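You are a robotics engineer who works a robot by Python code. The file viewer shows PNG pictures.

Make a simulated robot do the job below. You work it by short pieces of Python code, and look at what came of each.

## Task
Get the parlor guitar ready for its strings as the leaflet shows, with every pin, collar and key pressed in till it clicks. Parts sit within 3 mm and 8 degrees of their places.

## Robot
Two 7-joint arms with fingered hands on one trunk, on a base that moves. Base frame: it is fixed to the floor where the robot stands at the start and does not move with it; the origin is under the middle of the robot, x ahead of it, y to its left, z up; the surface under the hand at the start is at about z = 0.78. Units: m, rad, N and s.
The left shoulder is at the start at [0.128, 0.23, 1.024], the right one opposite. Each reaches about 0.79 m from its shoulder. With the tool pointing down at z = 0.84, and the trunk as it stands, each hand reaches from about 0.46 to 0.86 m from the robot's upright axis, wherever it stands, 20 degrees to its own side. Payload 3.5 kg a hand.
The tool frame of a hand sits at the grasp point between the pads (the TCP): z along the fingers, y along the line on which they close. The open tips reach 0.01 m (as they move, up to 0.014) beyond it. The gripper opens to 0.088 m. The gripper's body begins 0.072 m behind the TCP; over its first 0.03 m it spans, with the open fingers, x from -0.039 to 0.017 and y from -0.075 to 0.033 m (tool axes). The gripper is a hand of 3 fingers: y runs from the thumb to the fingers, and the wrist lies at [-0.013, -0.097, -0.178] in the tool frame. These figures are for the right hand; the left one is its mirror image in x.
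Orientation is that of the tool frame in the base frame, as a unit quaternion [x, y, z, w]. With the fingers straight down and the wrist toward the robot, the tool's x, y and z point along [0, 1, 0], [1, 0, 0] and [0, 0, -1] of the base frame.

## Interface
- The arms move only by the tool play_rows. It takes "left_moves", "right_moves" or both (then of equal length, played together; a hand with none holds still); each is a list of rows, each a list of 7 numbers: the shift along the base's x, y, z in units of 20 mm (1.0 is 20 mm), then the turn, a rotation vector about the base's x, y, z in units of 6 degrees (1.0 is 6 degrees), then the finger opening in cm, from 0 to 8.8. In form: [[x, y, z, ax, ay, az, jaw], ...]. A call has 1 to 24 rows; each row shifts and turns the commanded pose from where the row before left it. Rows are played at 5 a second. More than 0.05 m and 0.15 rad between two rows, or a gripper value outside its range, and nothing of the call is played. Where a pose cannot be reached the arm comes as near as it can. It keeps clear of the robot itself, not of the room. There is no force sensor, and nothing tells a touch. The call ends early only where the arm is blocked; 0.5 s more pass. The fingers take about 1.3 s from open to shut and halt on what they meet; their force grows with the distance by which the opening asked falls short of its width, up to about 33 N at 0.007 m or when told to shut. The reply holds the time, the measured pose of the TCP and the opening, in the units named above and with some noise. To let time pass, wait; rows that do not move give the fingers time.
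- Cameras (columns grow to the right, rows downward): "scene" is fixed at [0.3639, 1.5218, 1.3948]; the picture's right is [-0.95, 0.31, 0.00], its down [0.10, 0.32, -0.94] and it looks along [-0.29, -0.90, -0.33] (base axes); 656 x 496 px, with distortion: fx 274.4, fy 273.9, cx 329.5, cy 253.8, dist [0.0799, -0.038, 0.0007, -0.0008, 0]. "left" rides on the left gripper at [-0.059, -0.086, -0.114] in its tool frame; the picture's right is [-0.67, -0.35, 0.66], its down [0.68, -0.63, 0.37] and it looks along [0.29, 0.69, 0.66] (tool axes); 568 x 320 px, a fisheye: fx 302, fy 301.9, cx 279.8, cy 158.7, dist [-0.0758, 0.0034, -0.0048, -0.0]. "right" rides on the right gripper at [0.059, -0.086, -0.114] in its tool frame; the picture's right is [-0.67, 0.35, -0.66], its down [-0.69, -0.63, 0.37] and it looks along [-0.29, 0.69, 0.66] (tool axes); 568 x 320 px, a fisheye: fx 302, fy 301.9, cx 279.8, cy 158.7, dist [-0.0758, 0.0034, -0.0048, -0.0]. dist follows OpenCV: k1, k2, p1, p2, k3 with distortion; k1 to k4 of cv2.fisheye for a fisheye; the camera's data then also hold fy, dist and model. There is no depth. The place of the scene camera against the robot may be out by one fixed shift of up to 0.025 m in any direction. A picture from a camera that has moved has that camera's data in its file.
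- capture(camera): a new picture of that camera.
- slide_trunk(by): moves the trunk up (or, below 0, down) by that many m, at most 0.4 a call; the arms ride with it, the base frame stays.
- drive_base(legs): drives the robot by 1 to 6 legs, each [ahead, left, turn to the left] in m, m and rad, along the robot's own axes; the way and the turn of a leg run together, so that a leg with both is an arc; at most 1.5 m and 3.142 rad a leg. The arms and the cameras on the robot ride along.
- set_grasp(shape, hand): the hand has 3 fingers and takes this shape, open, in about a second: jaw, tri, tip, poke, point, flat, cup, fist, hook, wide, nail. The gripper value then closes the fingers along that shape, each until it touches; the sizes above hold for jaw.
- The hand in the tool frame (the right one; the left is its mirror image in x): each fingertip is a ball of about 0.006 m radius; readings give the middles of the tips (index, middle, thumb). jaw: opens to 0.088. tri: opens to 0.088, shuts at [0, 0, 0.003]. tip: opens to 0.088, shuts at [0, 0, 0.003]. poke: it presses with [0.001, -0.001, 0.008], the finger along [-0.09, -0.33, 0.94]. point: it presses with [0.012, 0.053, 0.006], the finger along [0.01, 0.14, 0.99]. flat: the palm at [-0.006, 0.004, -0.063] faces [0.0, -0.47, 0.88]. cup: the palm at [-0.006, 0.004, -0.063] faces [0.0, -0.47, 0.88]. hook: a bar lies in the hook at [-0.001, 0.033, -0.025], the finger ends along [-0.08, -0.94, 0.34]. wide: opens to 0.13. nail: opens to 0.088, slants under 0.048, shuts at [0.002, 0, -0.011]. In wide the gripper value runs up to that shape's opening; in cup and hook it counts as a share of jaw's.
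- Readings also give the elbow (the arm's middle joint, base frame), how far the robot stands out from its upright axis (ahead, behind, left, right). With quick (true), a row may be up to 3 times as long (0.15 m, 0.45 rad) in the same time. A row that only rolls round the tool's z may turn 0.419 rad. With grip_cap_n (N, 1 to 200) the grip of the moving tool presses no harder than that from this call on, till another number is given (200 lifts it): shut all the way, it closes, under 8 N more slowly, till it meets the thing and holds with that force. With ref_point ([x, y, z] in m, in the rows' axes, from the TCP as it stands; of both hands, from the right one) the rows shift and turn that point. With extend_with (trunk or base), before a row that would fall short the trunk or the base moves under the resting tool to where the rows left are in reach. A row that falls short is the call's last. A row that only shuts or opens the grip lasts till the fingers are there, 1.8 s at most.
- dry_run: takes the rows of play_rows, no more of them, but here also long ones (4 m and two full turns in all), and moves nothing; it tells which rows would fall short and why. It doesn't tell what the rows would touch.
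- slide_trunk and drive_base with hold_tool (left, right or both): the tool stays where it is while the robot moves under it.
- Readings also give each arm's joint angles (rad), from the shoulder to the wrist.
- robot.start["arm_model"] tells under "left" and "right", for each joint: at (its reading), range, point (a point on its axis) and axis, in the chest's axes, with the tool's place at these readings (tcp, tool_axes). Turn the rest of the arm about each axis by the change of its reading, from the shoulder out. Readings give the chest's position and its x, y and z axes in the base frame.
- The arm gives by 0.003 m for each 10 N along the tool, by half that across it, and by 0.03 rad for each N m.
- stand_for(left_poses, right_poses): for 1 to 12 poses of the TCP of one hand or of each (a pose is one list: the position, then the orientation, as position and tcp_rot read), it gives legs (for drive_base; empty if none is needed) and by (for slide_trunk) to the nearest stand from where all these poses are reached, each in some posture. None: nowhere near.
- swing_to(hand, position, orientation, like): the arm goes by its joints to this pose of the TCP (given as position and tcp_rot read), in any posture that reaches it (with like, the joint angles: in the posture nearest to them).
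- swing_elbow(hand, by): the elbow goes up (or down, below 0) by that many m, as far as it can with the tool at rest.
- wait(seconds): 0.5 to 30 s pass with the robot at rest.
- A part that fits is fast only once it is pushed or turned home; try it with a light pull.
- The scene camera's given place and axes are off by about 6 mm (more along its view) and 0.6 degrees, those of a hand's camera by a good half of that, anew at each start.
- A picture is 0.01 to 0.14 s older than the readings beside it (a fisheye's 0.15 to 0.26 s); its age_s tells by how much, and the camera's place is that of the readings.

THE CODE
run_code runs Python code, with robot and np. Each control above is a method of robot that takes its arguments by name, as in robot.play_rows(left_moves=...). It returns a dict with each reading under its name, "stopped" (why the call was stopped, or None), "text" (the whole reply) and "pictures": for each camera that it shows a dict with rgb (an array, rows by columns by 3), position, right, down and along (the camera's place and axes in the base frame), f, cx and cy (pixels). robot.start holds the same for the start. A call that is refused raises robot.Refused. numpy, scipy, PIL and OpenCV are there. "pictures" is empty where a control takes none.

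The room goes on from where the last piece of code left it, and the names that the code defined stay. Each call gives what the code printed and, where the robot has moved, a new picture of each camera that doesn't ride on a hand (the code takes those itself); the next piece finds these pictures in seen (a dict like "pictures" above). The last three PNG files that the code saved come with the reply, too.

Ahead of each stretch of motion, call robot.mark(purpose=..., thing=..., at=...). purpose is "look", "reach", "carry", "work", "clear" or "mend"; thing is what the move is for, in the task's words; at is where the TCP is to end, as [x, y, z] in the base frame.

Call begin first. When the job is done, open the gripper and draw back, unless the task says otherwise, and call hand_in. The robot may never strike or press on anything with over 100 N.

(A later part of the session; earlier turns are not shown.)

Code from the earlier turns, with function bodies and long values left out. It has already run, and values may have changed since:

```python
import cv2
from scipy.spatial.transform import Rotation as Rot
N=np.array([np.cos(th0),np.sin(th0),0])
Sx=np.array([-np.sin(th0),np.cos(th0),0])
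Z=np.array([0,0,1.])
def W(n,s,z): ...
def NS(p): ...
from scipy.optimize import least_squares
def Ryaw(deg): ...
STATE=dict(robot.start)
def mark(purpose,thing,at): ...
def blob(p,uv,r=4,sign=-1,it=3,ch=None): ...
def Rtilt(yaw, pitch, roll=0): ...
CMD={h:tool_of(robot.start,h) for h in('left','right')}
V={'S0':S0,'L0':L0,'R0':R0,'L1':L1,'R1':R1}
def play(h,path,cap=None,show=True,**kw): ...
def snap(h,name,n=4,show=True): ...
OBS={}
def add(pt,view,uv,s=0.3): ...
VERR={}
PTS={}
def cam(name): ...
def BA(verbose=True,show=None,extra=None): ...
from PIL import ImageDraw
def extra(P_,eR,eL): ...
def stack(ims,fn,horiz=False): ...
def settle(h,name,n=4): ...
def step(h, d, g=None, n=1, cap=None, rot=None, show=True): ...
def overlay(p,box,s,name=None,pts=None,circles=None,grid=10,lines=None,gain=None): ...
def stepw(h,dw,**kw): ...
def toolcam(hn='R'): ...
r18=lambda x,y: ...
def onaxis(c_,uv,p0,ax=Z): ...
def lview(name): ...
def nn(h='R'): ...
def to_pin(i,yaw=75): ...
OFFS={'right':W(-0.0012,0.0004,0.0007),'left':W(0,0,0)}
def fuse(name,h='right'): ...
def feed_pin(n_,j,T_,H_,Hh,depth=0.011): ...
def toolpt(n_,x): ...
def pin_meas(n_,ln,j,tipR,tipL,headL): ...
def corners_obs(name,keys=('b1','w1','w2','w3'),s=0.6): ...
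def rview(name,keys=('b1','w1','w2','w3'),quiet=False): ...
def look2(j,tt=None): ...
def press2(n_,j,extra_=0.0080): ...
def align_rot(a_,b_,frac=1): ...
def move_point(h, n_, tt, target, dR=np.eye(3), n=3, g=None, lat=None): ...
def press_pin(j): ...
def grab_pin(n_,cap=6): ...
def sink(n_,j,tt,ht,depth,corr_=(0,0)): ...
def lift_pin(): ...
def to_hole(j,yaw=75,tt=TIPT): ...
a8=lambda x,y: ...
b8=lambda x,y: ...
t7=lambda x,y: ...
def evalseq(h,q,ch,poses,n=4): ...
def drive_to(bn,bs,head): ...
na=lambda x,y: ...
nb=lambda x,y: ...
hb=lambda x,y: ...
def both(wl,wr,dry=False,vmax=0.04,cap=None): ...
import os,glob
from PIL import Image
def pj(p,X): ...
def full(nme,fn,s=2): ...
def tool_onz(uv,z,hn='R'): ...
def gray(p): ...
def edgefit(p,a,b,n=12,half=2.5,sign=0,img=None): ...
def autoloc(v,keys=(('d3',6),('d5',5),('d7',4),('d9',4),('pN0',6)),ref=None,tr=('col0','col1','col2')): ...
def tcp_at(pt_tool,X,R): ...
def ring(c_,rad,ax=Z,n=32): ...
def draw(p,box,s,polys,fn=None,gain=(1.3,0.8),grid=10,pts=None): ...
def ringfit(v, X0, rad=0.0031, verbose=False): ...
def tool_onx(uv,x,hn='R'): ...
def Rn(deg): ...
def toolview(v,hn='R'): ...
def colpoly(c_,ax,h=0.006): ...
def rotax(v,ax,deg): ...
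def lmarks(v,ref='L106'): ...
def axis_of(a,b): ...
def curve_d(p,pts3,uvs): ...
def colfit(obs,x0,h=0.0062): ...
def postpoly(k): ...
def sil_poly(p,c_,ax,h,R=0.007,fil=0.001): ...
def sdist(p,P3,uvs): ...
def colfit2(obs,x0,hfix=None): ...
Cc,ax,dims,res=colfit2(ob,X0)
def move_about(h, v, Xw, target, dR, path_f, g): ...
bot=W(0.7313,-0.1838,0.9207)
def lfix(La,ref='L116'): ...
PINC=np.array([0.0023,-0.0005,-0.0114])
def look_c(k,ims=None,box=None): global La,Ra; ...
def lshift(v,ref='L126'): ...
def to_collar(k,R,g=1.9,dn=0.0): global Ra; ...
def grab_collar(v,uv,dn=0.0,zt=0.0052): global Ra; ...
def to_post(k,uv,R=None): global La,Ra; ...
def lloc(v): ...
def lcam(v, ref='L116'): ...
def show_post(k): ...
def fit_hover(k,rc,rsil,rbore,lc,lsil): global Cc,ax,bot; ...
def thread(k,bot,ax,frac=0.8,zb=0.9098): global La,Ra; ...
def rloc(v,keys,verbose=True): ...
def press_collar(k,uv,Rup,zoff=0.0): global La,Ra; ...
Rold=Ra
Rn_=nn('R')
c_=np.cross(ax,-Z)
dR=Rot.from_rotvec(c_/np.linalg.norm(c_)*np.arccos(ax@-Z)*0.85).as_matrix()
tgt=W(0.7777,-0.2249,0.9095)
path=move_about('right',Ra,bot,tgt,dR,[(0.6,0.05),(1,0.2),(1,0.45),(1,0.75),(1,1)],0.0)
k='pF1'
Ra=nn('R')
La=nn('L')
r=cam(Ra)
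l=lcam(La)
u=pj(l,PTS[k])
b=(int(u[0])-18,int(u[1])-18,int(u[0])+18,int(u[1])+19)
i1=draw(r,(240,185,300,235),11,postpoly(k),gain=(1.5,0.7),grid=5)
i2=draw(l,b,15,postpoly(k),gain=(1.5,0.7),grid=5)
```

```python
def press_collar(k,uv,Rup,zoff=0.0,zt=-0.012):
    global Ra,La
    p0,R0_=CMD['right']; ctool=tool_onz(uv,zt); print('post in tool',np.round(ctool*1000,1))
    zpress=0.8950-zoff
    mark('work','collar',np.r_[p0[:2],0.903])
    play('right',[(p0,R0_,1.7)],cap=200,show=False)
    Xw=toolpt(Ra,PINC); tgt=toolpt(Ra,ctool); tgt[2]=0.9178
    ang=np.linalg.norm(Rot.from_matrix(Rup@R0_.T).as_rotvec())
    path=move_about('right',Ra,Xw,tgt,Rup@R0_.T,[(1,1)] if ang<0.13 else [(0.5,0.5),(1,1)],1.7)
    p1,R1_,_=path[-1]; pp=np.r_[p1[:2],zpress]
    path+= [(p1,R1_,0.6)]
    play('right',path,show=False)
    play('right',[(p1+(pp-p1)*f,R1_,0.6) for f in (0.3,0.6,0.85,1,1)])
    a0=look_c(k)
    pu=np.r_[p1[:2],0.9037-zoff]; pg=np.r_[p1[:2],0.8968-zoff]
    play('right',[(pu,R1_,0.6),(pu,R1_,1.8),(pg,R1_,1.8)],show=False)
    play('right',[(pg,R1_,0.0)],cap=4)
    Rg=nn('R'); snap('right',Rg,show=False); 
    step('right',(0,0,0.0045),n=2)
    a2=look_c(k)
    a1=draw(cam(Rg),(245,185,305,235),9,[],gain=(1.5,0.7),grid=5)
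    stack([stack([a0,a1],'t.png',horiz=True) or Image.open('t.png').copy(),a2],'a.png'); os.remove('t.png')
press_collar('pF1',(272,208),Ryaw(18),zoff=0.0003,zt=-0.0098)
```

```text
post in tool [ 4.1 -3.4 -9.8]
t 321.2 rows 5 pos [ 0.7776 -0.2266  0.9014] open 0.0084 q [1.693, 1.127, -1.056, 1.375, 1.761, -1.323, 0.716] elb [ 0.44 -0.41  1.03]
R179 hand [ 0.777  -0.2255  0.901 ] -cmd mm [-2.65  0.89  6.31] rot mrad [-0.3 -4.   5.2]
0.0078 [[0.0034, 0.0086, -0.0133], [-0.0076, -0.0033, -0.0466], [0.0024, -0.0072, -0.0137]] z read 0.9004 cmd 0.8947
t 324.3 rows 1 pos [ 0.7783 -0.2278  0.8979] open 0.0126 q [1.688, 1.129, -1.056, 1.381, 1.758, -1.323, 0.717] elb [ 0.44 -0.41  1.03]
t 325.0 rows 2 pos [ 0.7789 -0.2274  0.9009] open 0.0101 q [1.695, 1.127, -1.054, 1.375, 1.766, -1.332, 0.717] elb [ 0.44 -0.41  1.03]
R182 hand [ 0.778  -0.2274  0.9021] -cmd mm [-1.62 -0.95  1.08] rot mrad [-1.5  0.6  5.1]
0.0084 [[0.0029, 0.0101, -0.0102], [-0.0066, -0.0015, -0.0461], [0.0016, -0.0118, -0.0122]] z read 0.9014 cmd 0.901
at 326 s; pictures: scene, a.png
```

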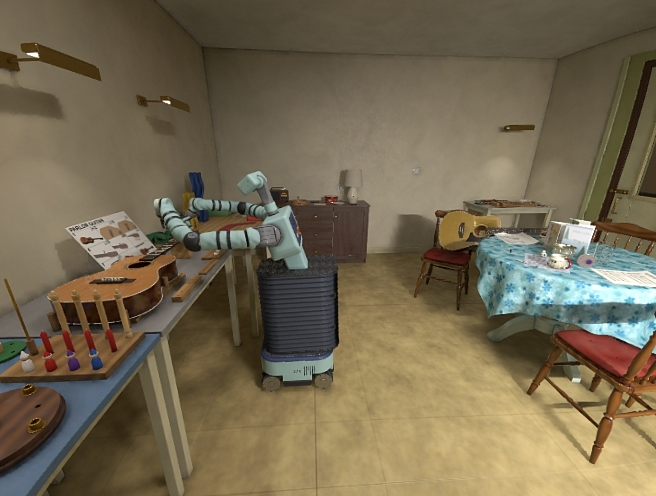

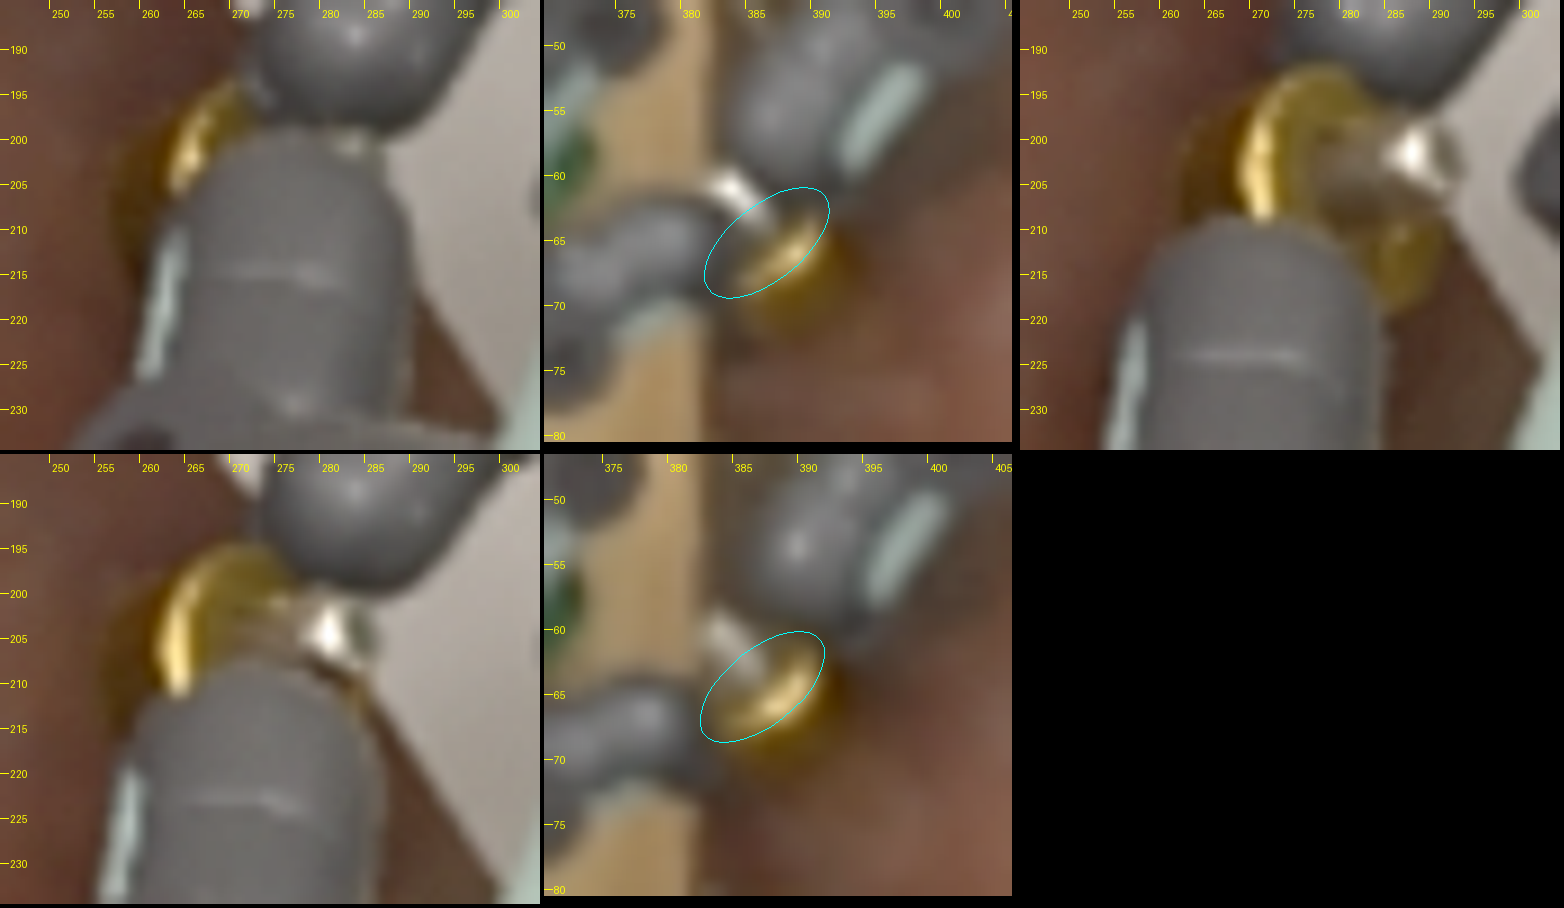

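```python
OFFS['right']=W(-0.0026,-0.0006,0.0007)
PIN=np.array([0.0017,-0.0005,-0.0114])
to_collar('col5',Ryaw(18),1.9)
```

```text
t 328.5 rows 8 pos [ 0.614  -0.2626  0.8266] open 0.0197 q [1.349, 1.623, -1.03, 2.15, 1.52, -1.063, 1.016] elb [ 0.32 -0.5   1.05]
R184 hand [ 0.6127 -0.2643  0.8271] -cmd mm [-3.45  0.13  1.44] rot mrad [-1.8  3.3  6.3]
pred [240.6912 222.057 ] 0.0197 [[0.002, 0.0164, -0.0116], [-0.0071, -0.0028, -0.0402], [0.0025, -0.0165, -0.0123]]
at 329 s; pictures: scene, a.png, b.png
```

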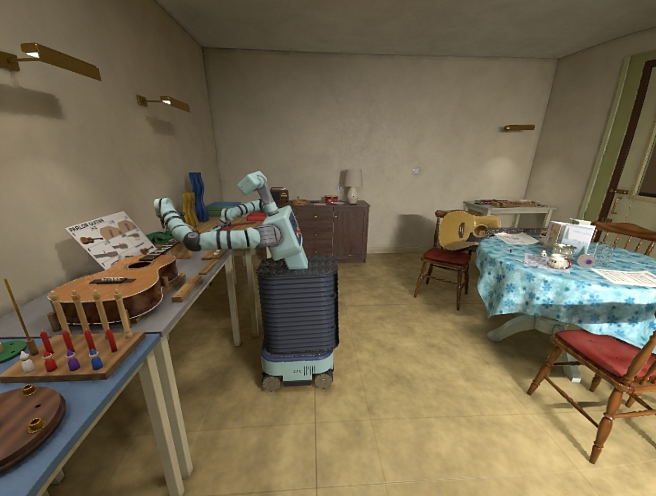

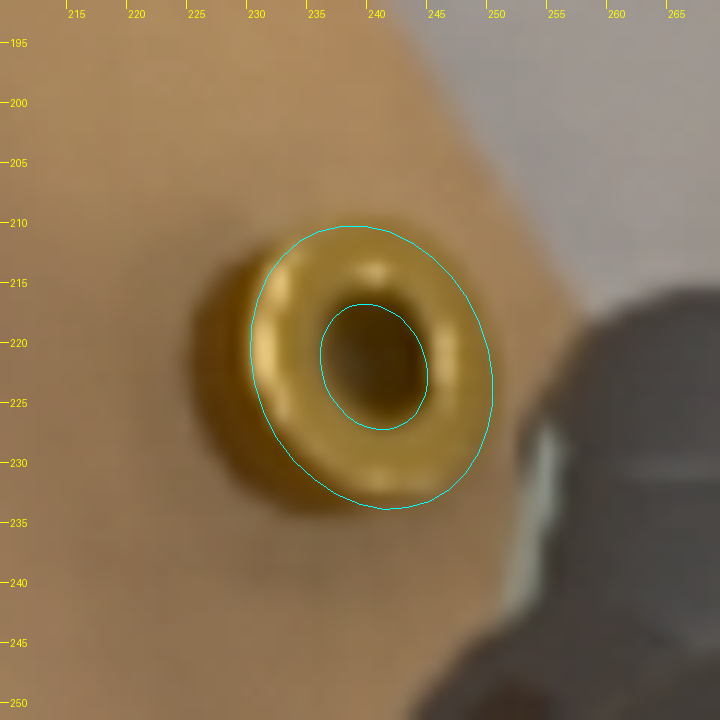

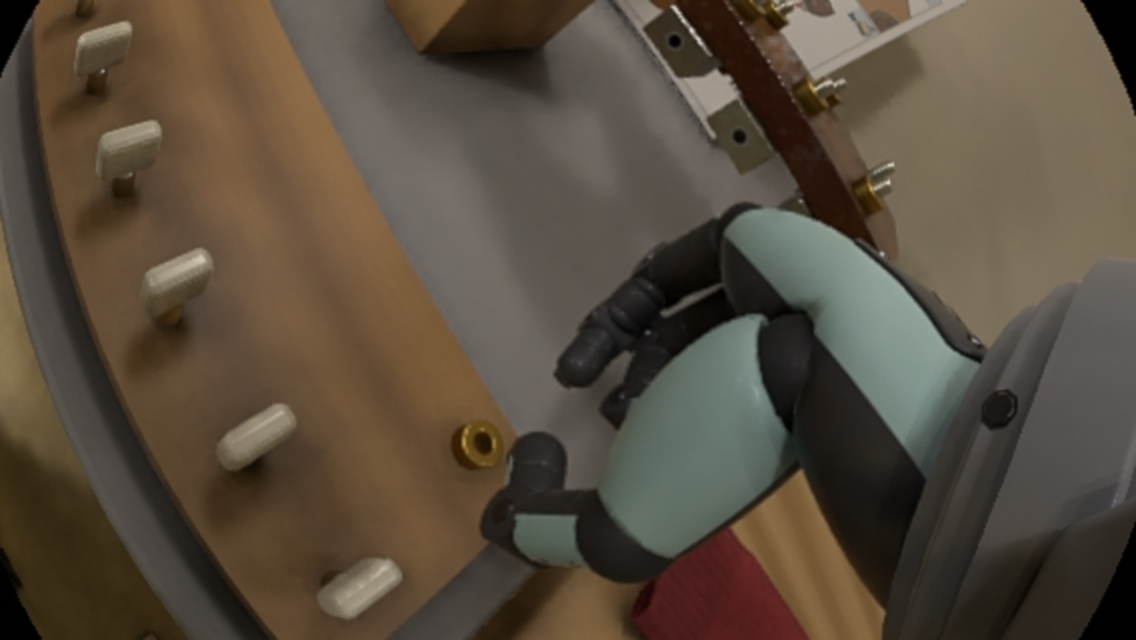

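```python
add('col5',Ra,(241,221.2),0.4)
rloc(Ra,['tN0','tN1'])
grab_collar(Ra,(241,221.2),dn=0.0002,zt=0.0045)
```

```text
{'tN0': [-0.3, -0.1], 'tN1': [-0.6, -0.0]}
tcp [ 0.6127 -0.2643  0.8272] true-cmd [-3.5  0.1  1.5]
tcp [ 0.6127 -0.2643  0.8272] true-cmd [-3.5  0.1  1.5] collar [ 0.6122 -0.2636  0.8038]
t 330.3 rows 4 pos [ 0.6157 -0.2657  0.7896] open 0.02 q [1.283, 1.576, -1.084, 2.128, 1.374, -0.984, 1.04] elb [ 0.32 -0.5   1.03]
t 331.0 rows 1 pos [ 0.6161 -0.266   0.79  ] open 0.0119 q [1.285, 1.576, -1.082, 2.126, 1.375, -0.983, 1.037] elb [ 0.32 -0.5   1.03]
0.0119 [[0.0018, 0.01, -0.0109], [-0.0071, -0.0028, -0.0402], [0.0021, -0.0116, -0.0111]]
t 332.0 rows 3 pos [ 0.6148 -0.2653  0.8133] open 0.0092 q [1.328, 1.602, -1.063, 2.135, 1.463, -1.025, 1.018] elb [ 0.32 -0.51  1.04]
R185 hand [ 0.614  -0.2653  0.8145] -cmd mm [-2.88 -0.21  1.32] rot mrad [-0.   1.6  6.3]
0.0092 [[0.0034, 0.0098, -0.0101], [-0.0065, -0.0025, -0.048], [0.0024, -0.0122, -0.0119]]
at 333 s; pictures: scene, a.png, b.png
```

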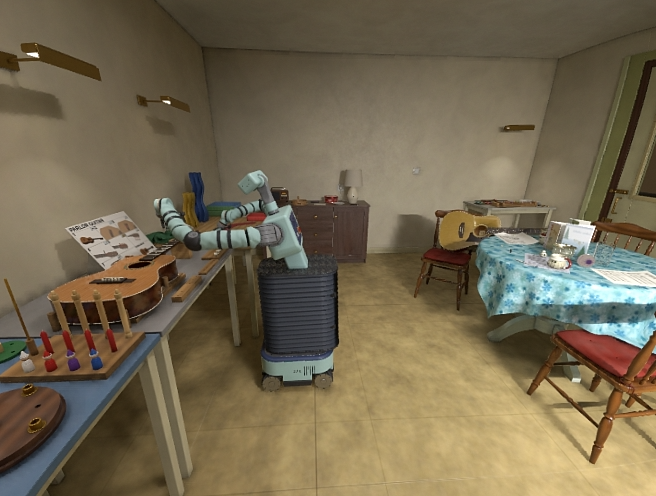

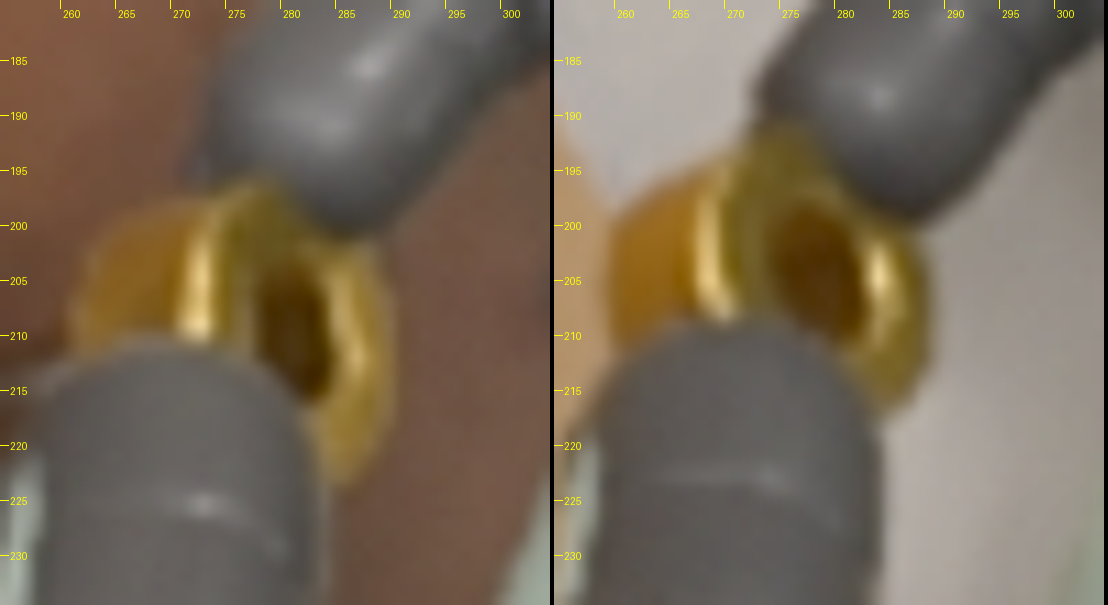

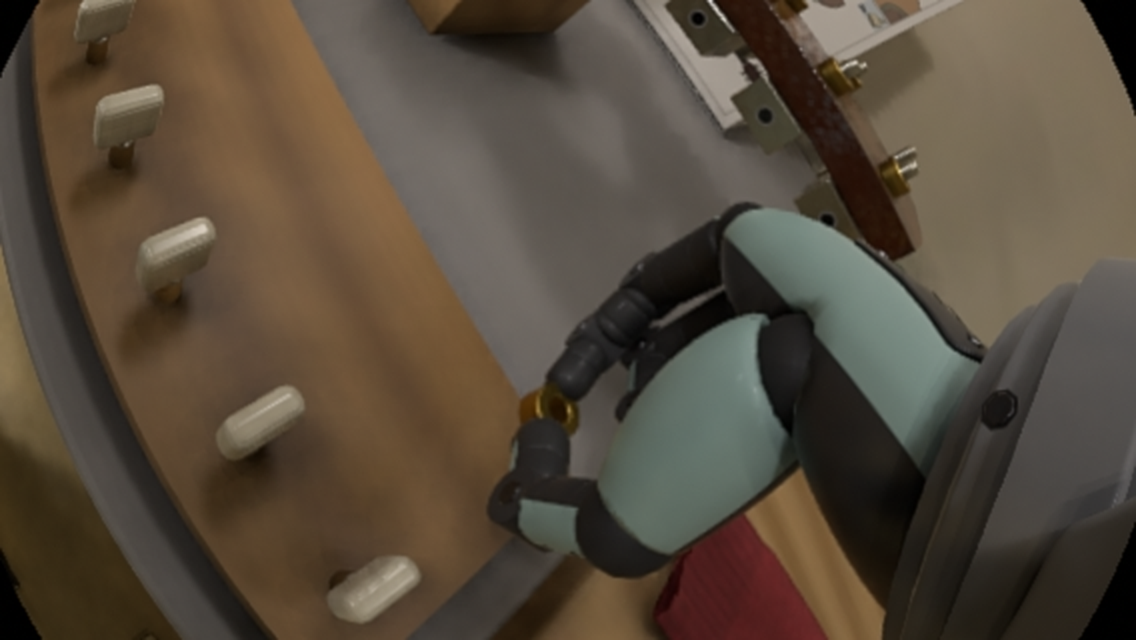

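```python
OFFS['right']=W(-0.0014,-0.0002,0.0003)
to_post('pF2',(278.7,204.3),Rtilt(18,4))
```

```text
CT [  2.6  -0.3 -11.5]
t 335.0 rows 10 pos [ 0.7793 -0.2684  0.9166] open 0.0093 q [1.621, 1.215, -0.977, 1.396, 1.761, -1.267, 0.616] elb [ 0.42 -0.43  1.04]
R186 hand [ 0.779 -0.268  0.917] -cmd mm [-1.96  0.04 -0.01] rot mrad [-4.9 -0.9  0.7]
0.0093 [[0.0027, 0.0104, -0.0109], [-0.0065, -0.0025, -0.048], [0.0024, -0.0122, -0.0119]]
L shift [ 0.82 -0.46]
{'pN0': [107.3, 101.5], 'pN1': [147.9, 181.2], 'pN2': [201.9, 263.9], 'pF0': [179.4, 80.6], 'pF1': [217.1, 144.4], 'pF2': [261.6, 211.9], 'tN0': [66.8, 151.5], 'tN1': [101.4, 221.3], 'tN2': [147.3, 290.2], 'g0': [84.3, 40.0], 'g2': [104.9, 35.8], 'g5': [134.2, 30.2], 'd3': [82.5, -34.9]}
at 336 s; pictures: scene, a.png, b.png
```

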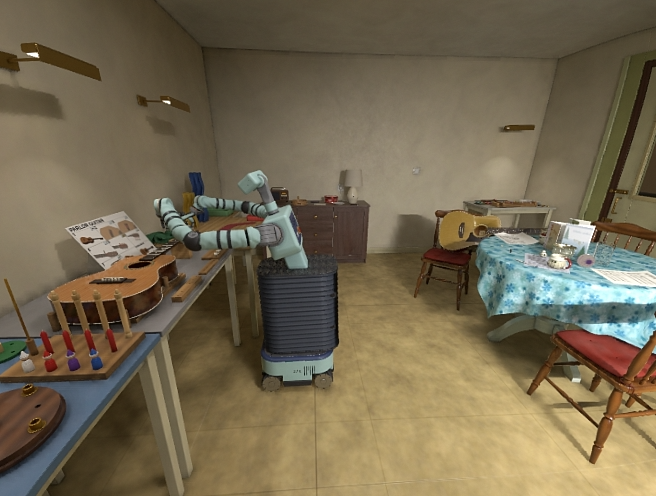

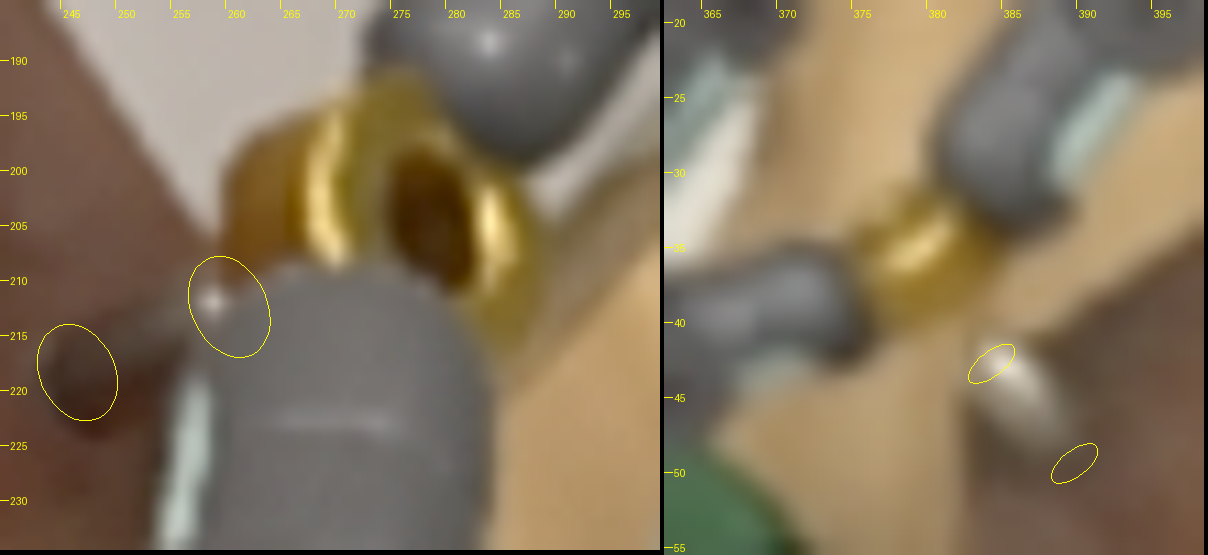

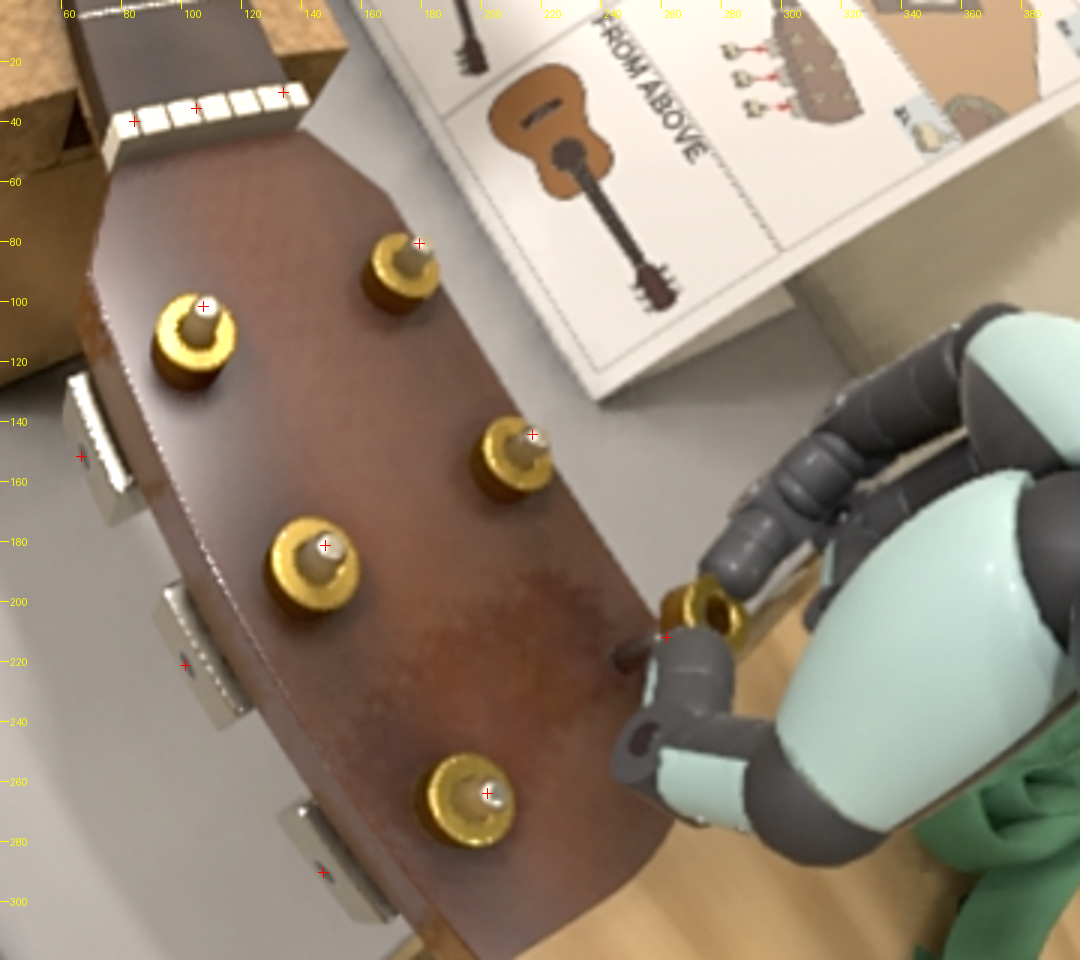

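```python
rloc(Ra,['tN0','tN1','tN2','pN0','pN1','pN2'])
fit_hover('pF2',(278.7,204.3),[(259.3,205),(260.7,199),(264,195.7),(269,193.3),(275,190.8),(289,207),(288,213),(285,217.5)],[(274.6,203),(282.7,206.5),(277,197.7),(281,211)],(377.7,33),[(385,35.5),(383,38),(379,40.3),(376.5,39),(374.7,34.5),(378,30.7)])
```

```text
{'tN0': [0.8, 0.2], 'tN1': [0.5, -0.1], 'tN2': [0.7, 0.2], 'pN0': [1.5, -0.6], 'pN1': [0.2, -0.3], 'pN2': [0.9, -0.2]}
tcp [ 0.779  -0.268   0.9168] true-cmd [-1.9  0.1 -0.2]
top [ 0.7753 -0.2654  0.9304] axis [-0.066 -0.004 -0.998] [6.8 3.2 7. ] maxres 0.9 tool [  3.6  -1.8 -13.8]
bottom [ 0.7748 -0.2654  0.9239] post [ 0.7777 -0.2661  0.9153]
at 336 s; pictures: a.png
```

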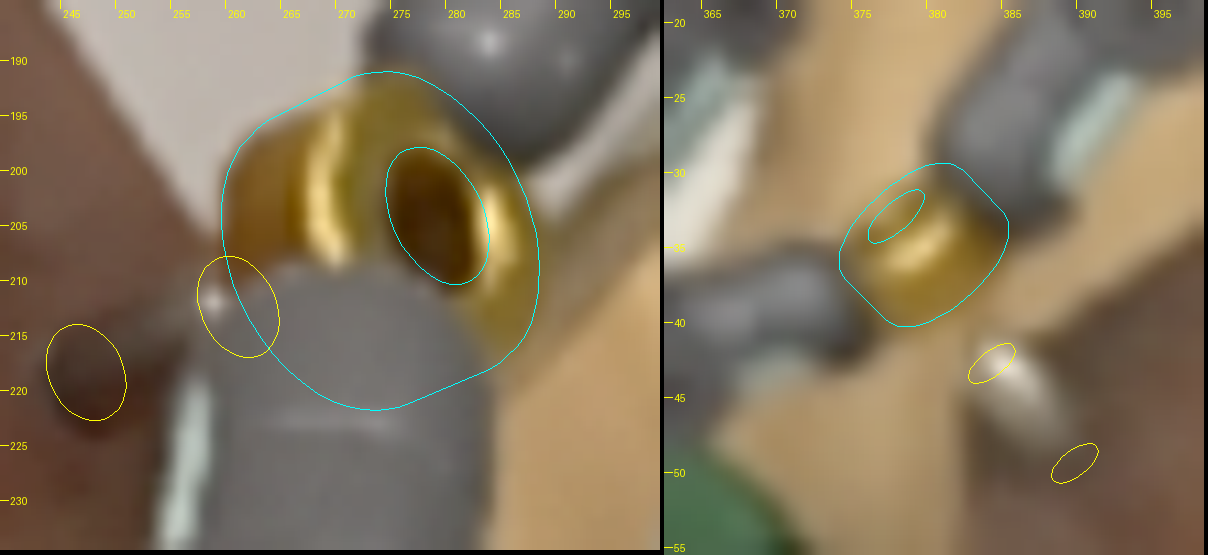

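```python
thread('pF2',W(0.7757,-0.2655,0.923),ax,frac=0.6)
```

```text
t 337.0 rows 6 pos [ 0.7804 -0.2679  0.9039] open 0.0094 q [1.576, 1.223, -0.969, 1.426, 1.696, -1.189, 0.611] elb [ 0.42 -0.44  1.03]
R188 hand [ 0.7805 -0.2687  0.9053] -cmd mm [-2.73 -0.03  1.4 ] rot mrad [-0.1  2.8  4.1]
0.0094 [[0.0034, 0.0084, -0.0113], [-0.0065, -0.0025, -0.048], [0.0024, -0.0122, -0.0119]]
at 338 s; pictures: scene, a.png
```

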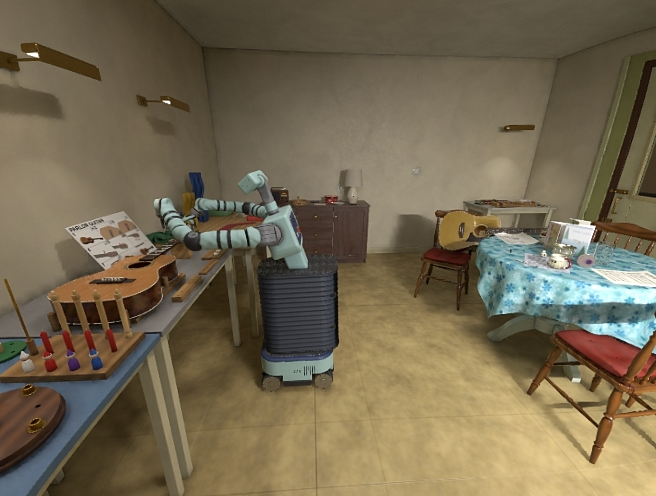

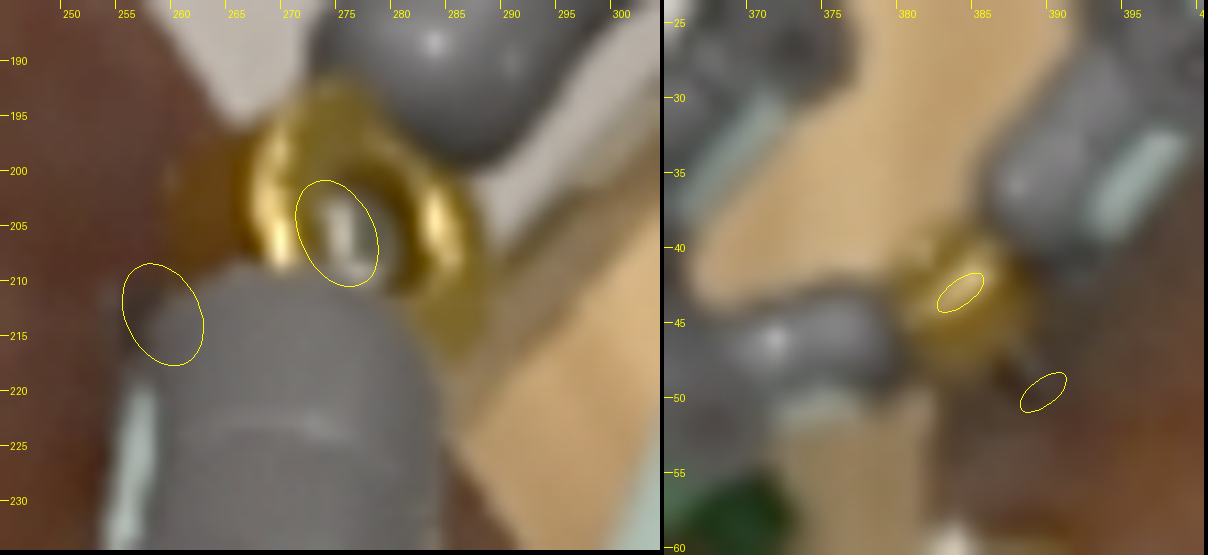

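```python
press_collar('pF2',(277.7,205.5),Ryaw(18),zoff=0.0004,zt=-0.0115)
```

```text
post in tool [  2.8  -1.3 -11.5]
t 341.6 rows 5 pos [ 0.7777 -0.2676  0.9012] open 0.0098 q [1.627, 1.169, -0.997, 1.326, 1.792, -1.318, 0.597] elb [ 0.43 -0.43  1.03]
R190 hand [ 0.777  -0.2683  0.9019] -cmd mm [-4.1   0.38  7.34] rot mrad [-2.  -3.8  2.8]
0.0092 [[0.0021, 0.0098, -0.0109], [-0.0066, -0.002, -0.0446], [0.002, -0.0077, -0.0145]] z read 0.9013 cmd 0.8946
t 345.1 rows 1 pos [ 0.7794 -0.2692  0.8963] open 0.0096 q [1.651, 1.187, -1.037, 1.339, 1.806, -1.297, 0.597] elb [ 0.43 -0.43  1.03]
t 345.9 rows 2 pos [ 0.7787 -0.269   0.9006] open 0.0086 q [1.658, 1.187, -1.037, 1.339, 1.812, -1.307, 0.602] elb [ 0.43 -0.43  1.04]
R193 hand [ 0.779  -0.2692  0.9019] -cmd mm [-2.12 -0.47  1.01] rot mrad [-3.9  0.1  2.7]
0.0086 [[0.0028, 0.0085, -0.0097], [-0.0072, -0.0026, -0.0463], [0.0022, -0.0123, -0.0121]] z read 0.9006 cmd 0.9009
at 346 s; pictures: scene, a.png
```

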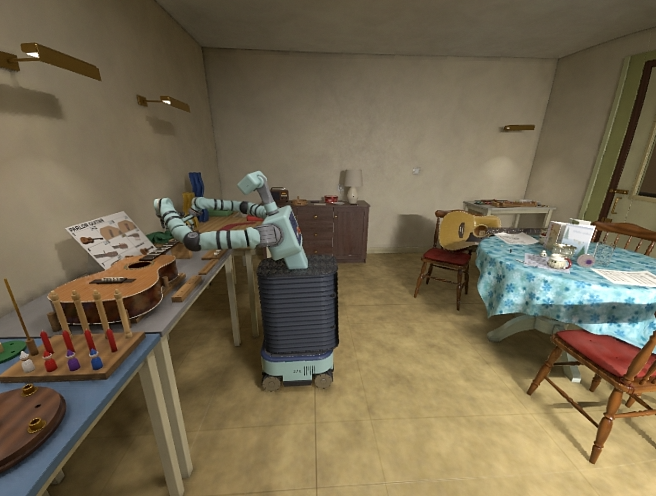

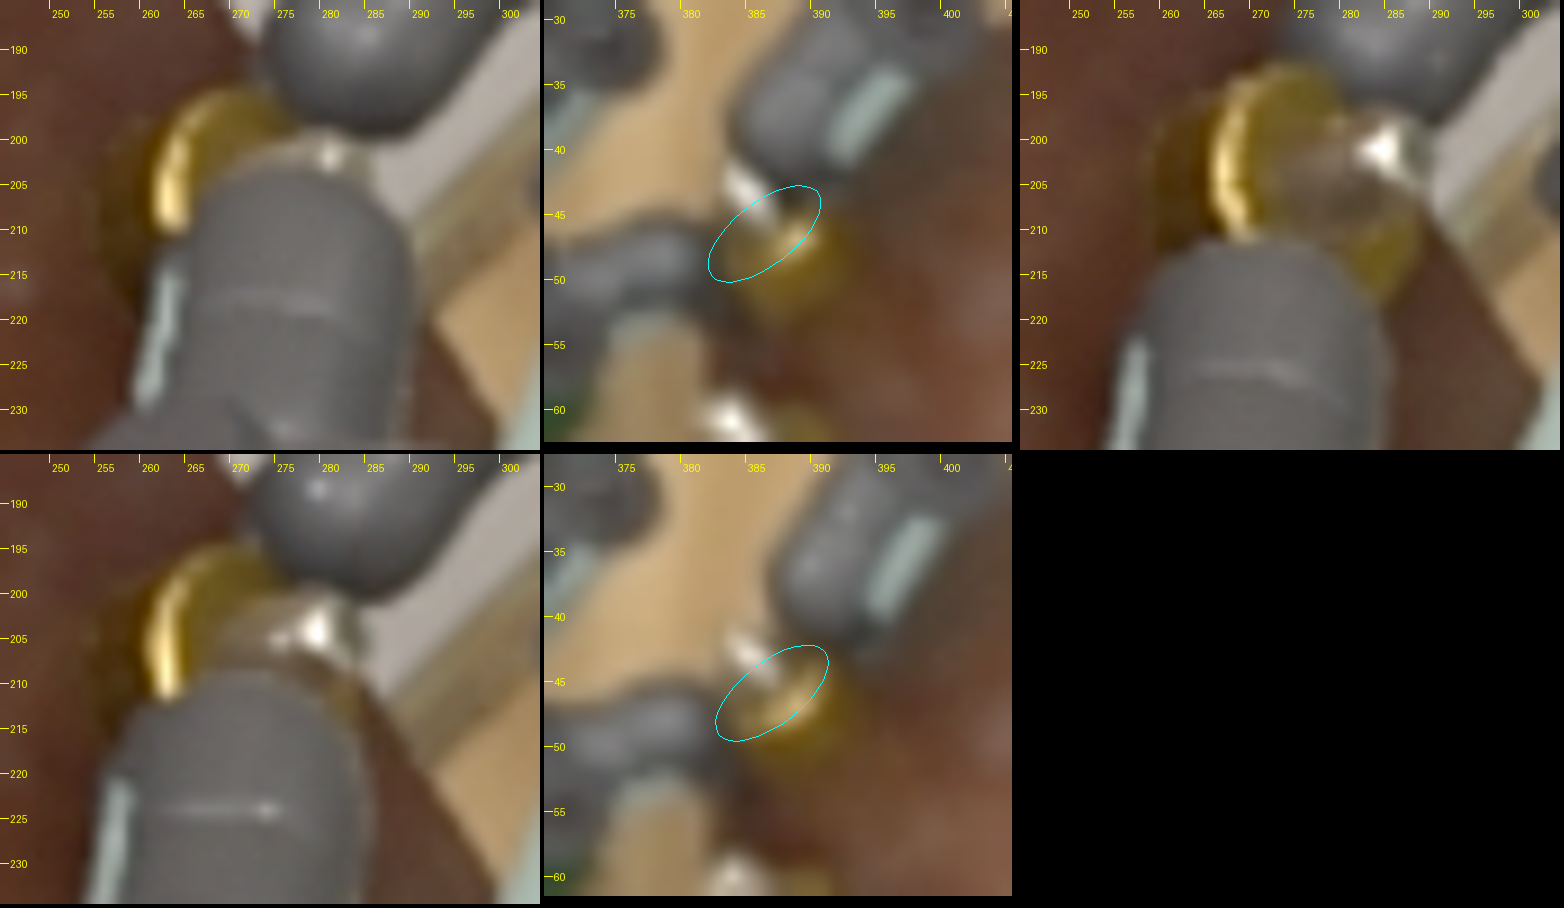

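```python
for v in ['R140','R150','R151','R162','R173','R185']:
    if v not in VERR or v in('R140','R151','R162','R173','R185'):
        ks=[k for k in ['tN0','tN1','tN2'] if 3<pj(cam(v),PTS[k])[1]<100]
        for k in ks: add(k,v,blob(V[v],blob(V[v],pj(cam(v),PTS[k]),4,-1),4,-1),0.35)
BA(verbose=False,show=False,extra=extra)
for k in ['tN0','tN1','tN2','pN0','pN1','pN2','pF0','pF1','pF2']: print(k,np.round(NS(PTS[k]),4))
KEY=[W(0.5535,-0.067-0.04*i,0.8155) for i in range(6)]
def kbox(c_,w=0.017,t=0.006,h=0.012):
    o=[]
    for dz in (0,-h):
        o.append(np.array([c_+W(a*w/2,b*t/2,dz) for a,b in [(-1,-1),(1,-1),(1,1),(-1,1),(-1,-1)]]))
    return o
def kview(v,i,s=10,half=28):
    p=cam(v); u=pj(p,KEY[i]-Z*0.008); b=(int(u[0])-half,int(u[1])-half,int(u[0])+half,int(u[1])+half)
    b=(max(b[0],0),max(b[1],0),max(b[0],0)+2*half,max(b[1],0)+2*half)
    return draw(p,b,s,kbox(KEY[i])+[(ring(KEY[i]-Z*0.0179,0.002),(255,255,0))],grid=10,gain=(1.3,0.8))
a=stack([kview('R185',2,9),kview('R185',3,9),kview('R185',4,9)],'a.png',horiz=True)
a=stack([kview('R105',2,9),kview('R139',0,9),kview('R151',0,9)],'b.png',horiz=True)
overlay(cam('R185'),(325,0,425,120),8,'c.png',grid=10,gain=(1.5,0.8))
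```

```text
tN0 [ 0.7144 -0.1841  0.8781]
tN1 [ 0.7142 -0.2252  0.8783]
tN2 [ 0.7139 -0.2663  0.8784]
pN0 [ 0.7318 -0.1838  0.9155]
pN1 [ 0.7313 -0.2246  0.9154]
pN2 [ 0.731  -0.2657  0.9153]
pF0 [ 0.778  -0.1839  0.9151]
pF1 [ 0.7772 -0.2247  0.9153]
pF2 [ 0.7776 -0.2661  0.9154]
at 346 s; pictures: a.png, b.png, c.png
```

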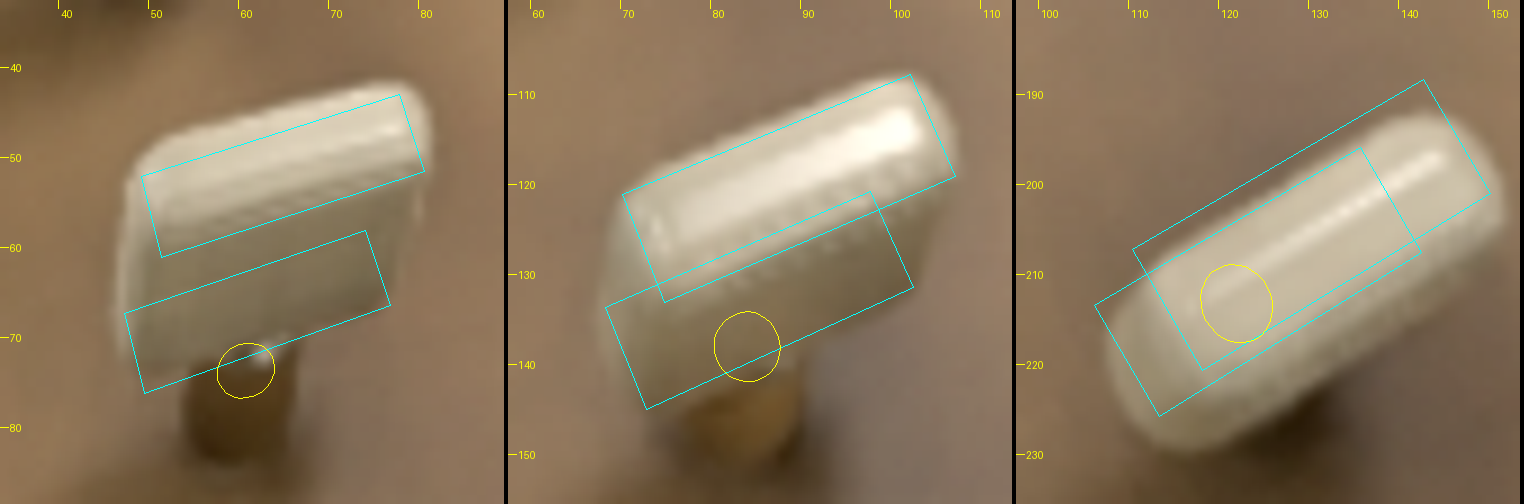

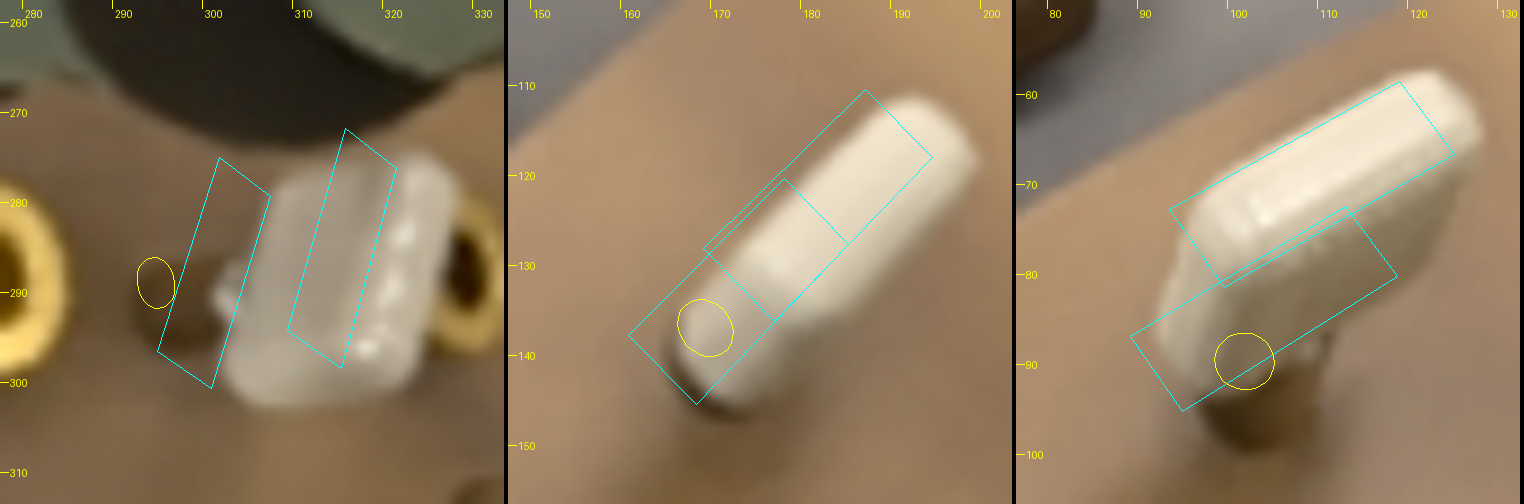

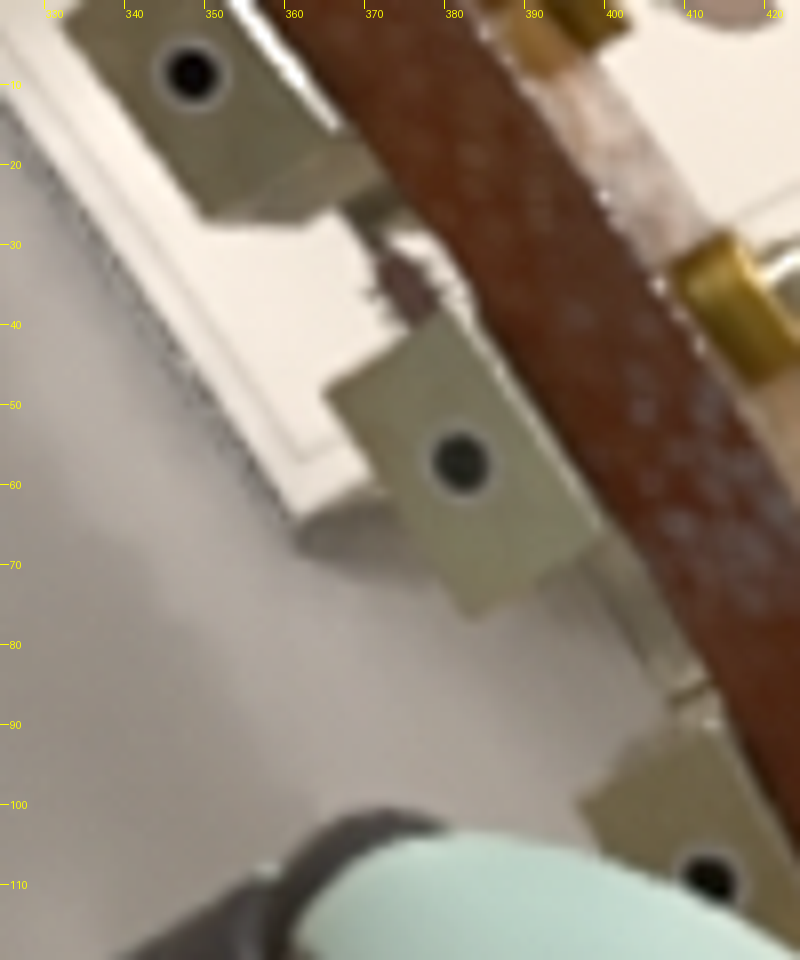

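```python
from scipy.spatial import ConvexHull
_sph=[]
for a in np.linspace(-np.pi/2,np.pi/2,7):
    for b in np.linspace(0,2*np.pi,12,endpoint=False): _sph.append([np.cos(a)*np.cos(b),np.cos(a)*np.sin(b),np.sin(a)])
_sph=np.unique(np.round(np.array(_sph),6),axis=0)
_cor=np.array([[a,b,c] for a in(-1,1) for b in(-1,1) for c in(-1,1)],float)
def rbox_sil(p,c_,Rk,dims,rad):
    # Rk columns: wide, thin, axis(toward the shaft); c_ centre of the button
    hw=np.array(dims)/2-rad
    P3=np.vstack([c_+(Rk@(k*hw+rad*_sph[(_sph*k>=-1e-9).all(1)]).T).T for k in _cor])
    uv=pj(p,P3); hv=ConvexHull(uv).vertices; return P3[np.r_[hv,hv[0]]]
def white_contour(p,u,half=32,thr=None,chan=2):
    rgb=np.asarray(p['rgb'],float); x0=max(int(u[0])-half,0); y0=max(int(u[1])-half,0)
    sub=rgb[y0:y0+2*half,x0:x0+2*half]; S=4
    big=cv2.resize(sub,None,fx=S,fy=S,interpolation=cv2.INTER_CUBIC)
    ratio=big[...,2]/np.maximum(big[...,0],1)
    m=(ratio>(thr or 0.64)).astype(np.uint8); m=cv2.morphologyEx(m,cv2.MORPH_OPEN,np.ones((7,7),np.uint8))
    n_,lab=cv2.connectedComponents(m); L_=lab[int((u[1]-y0+.5)*S),int((u[0]-x0+.5)*S)]
    if L_==0: return None
    cs,_=cv2.findContours((lab==L_).astype(np.uint8),cv2.RETR_EXTERNAL,cv2.CHAIN_APPROX_NONE); c_=max(cs,key=len)[:,0,:]
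    return (c_[::12]+.5)/S-.5+np.array([x0,y0])
KV={}
for v in ['R109','R139','R140','R150','R151','R161','R162','R172','R173','R184','R185']:
    p=cam(v)
    for i in range(6):
        u=pj(p,KEY[i]+Z*(-0.003))
        if not(45<u[0]<235 and 30<u[1]<295): continue
        if v=='R109' and i>0: continue
        if u[0]>225 and u[1]>225: continue
        c_=white_contour(p,u)
        if c_ is not None and 25<len(c_)<55: KV[(v,i)]=c_
print({k:len(v) for k,v in KV.items()})
Rk0=np.c_[N,-Sx,-Z]
def kpose(x): return W(*x[:3]),Rot.from_rotvec(W(*x[3:6])).as_matrix()@Rk0
def kres(x,items,dims,rad):
    c_,Rk=kpose(x); out=[]
    for v,cn in items: p=CAMS[v]; out+=sdist(p,rbox_sil(p,c_,Rk,dims,rad),cn)
    return np.array(out)
CAMS={v:cam(v) for v,_ in KV}
KX={}
for i in range(6):
    items=[(v,c_) for (v,j),c_ in KV.items() if j==i]
    f=lambda y:np.r_[kres(np.r_[y[:3]*1e-3,y[3:6]*1e-2],items,y[6:9]*1e-3,y[9]*1e-3),(y[6:]-[18,6,14,2])*0.5,y[3:6]*0.3]
    s_=least_squares(f,[553.5,-67-40*i,812,0,0,0,18,6,14,2],loss='soft_l1',f_scale=0.5,diff_step=None,x_scale=1.0,max_nfev=25)
    KX[i]=s_.x; print(i,len(items),np.round(s_.x,1),'rms',np.round(np.sqrt(np.median(s_.fun**2)),2))
```

```text
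{('R109', 0): 29, ('R139', 0): 28, ('R139', 1): 28, ('R140', 0): 30, ('R150', 0): 31, ('R150', 1): 32, ('R150', 2): 30, ('R151', 0): 34, ('R151', 1): 34, ('R151', 2): 32, ('R161', 1): 34, ('R161', 2): 32, ('R161', 3): 33, ('R162', 1): 37, ('R162', 2): 36, ('R162', 3): 36, ('R172', 2): 37, ('R172', 3): 30, ('R172', 4): 31, ('R173', 2): 39, ('R173', 3): 32, ('R173', 4): 33, ('R184', 2): 32, ('R184', 3): 31, ('R184', 4): 33, ('R184', 5): 33, ('R185', 2): 35, ('R185', 3): 38, ('R185', 4): 37, ('R185', 5): 37}
0 5 [551.5 -68.4 815.3  15.5   2.    4.8  18.3   5.9  13.4   1.7] rms 0.65
1 5 [ 551.3 -108.4  815.9    6.1    2.7    0.2   19.3    6.5   14.6    2.8] rms 0.52
2 8 [ 551.4 -148.5  816.5   21.    -1.6   -3.1   19.7    5.9   11.2    2. ] rms 0.7
3 6 [ 551.8 -187.9  816.7   20.1    4.2    0.4   16.8    4.9   10.5    0. ] rms 0.63
4 4 [ 552.4 -228.6  814.3    1.5    0.5   -0.7   18.9    7.4   14.8    3.4] rms 0.28
5 2 [ 552.9 -270.2  811.2    0.5   -0.2   -4.5   18.9    7.4   15.8    2.7] rms 0.14
at 346 s; pictures: none, as the robot has not moved
```

```python
def resid_report(th=1.2):
    out=[]
    for k,d in OBS.items():
        if k not in PTS: continue
        for v,o in d.items():
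            e=pj(cam(v),PTS[k])-np.array(o[:2])
            if np.linalg.norm(e)>th: out.append((k,v,np.round(e,1).tolist()))
    return out
print(resid_report())
def kshow(v,i,s=7,half=30):
    p=cam(v); u=pj(p,KEY[i]-Z*0.003); b=(max(int(u[0])-half,0),max(int(u[1])-half,0)); b=b+(b[0]+2*half,b[1]+2*half)
    y=KX[i]; c_,Rk=kpose(np.r_[y[:3]*1e-3,y[3:6]*1e-2])
    im=draw(p,b,s,[rbox_sil(p,c_,Rk,y[6:9]*1e-3,y[9]*1e-3)],grid=20,gain=(1.2,0.9)); d=ImageDraw.Draw(im)
    for u_,v_ in KV[(v,i)]:
        x,y_=(u_-b[0]+.5)*s,(v_-b[1]+.5)*s; d.ellipse([x-2,y_-2,x+2,y_+2],fill=(255,0,0))
    return im
def S_(ims,horiz=True):
    stack(ims,'t.png',horiz=horiz); im=Image.open('t.png').copy(); os.remove('t.png'); return im
S_([S_([kshow(v,2) for v in ['R150','R161','R173','R185']]),S_([kshow(v,0) for v in ['R109','R139','R150','R151']])],False).save('a.png')
```

```text
[('d3', 'R103', [1.3, 2.1])]
at 346 s; pictures: a.png
```

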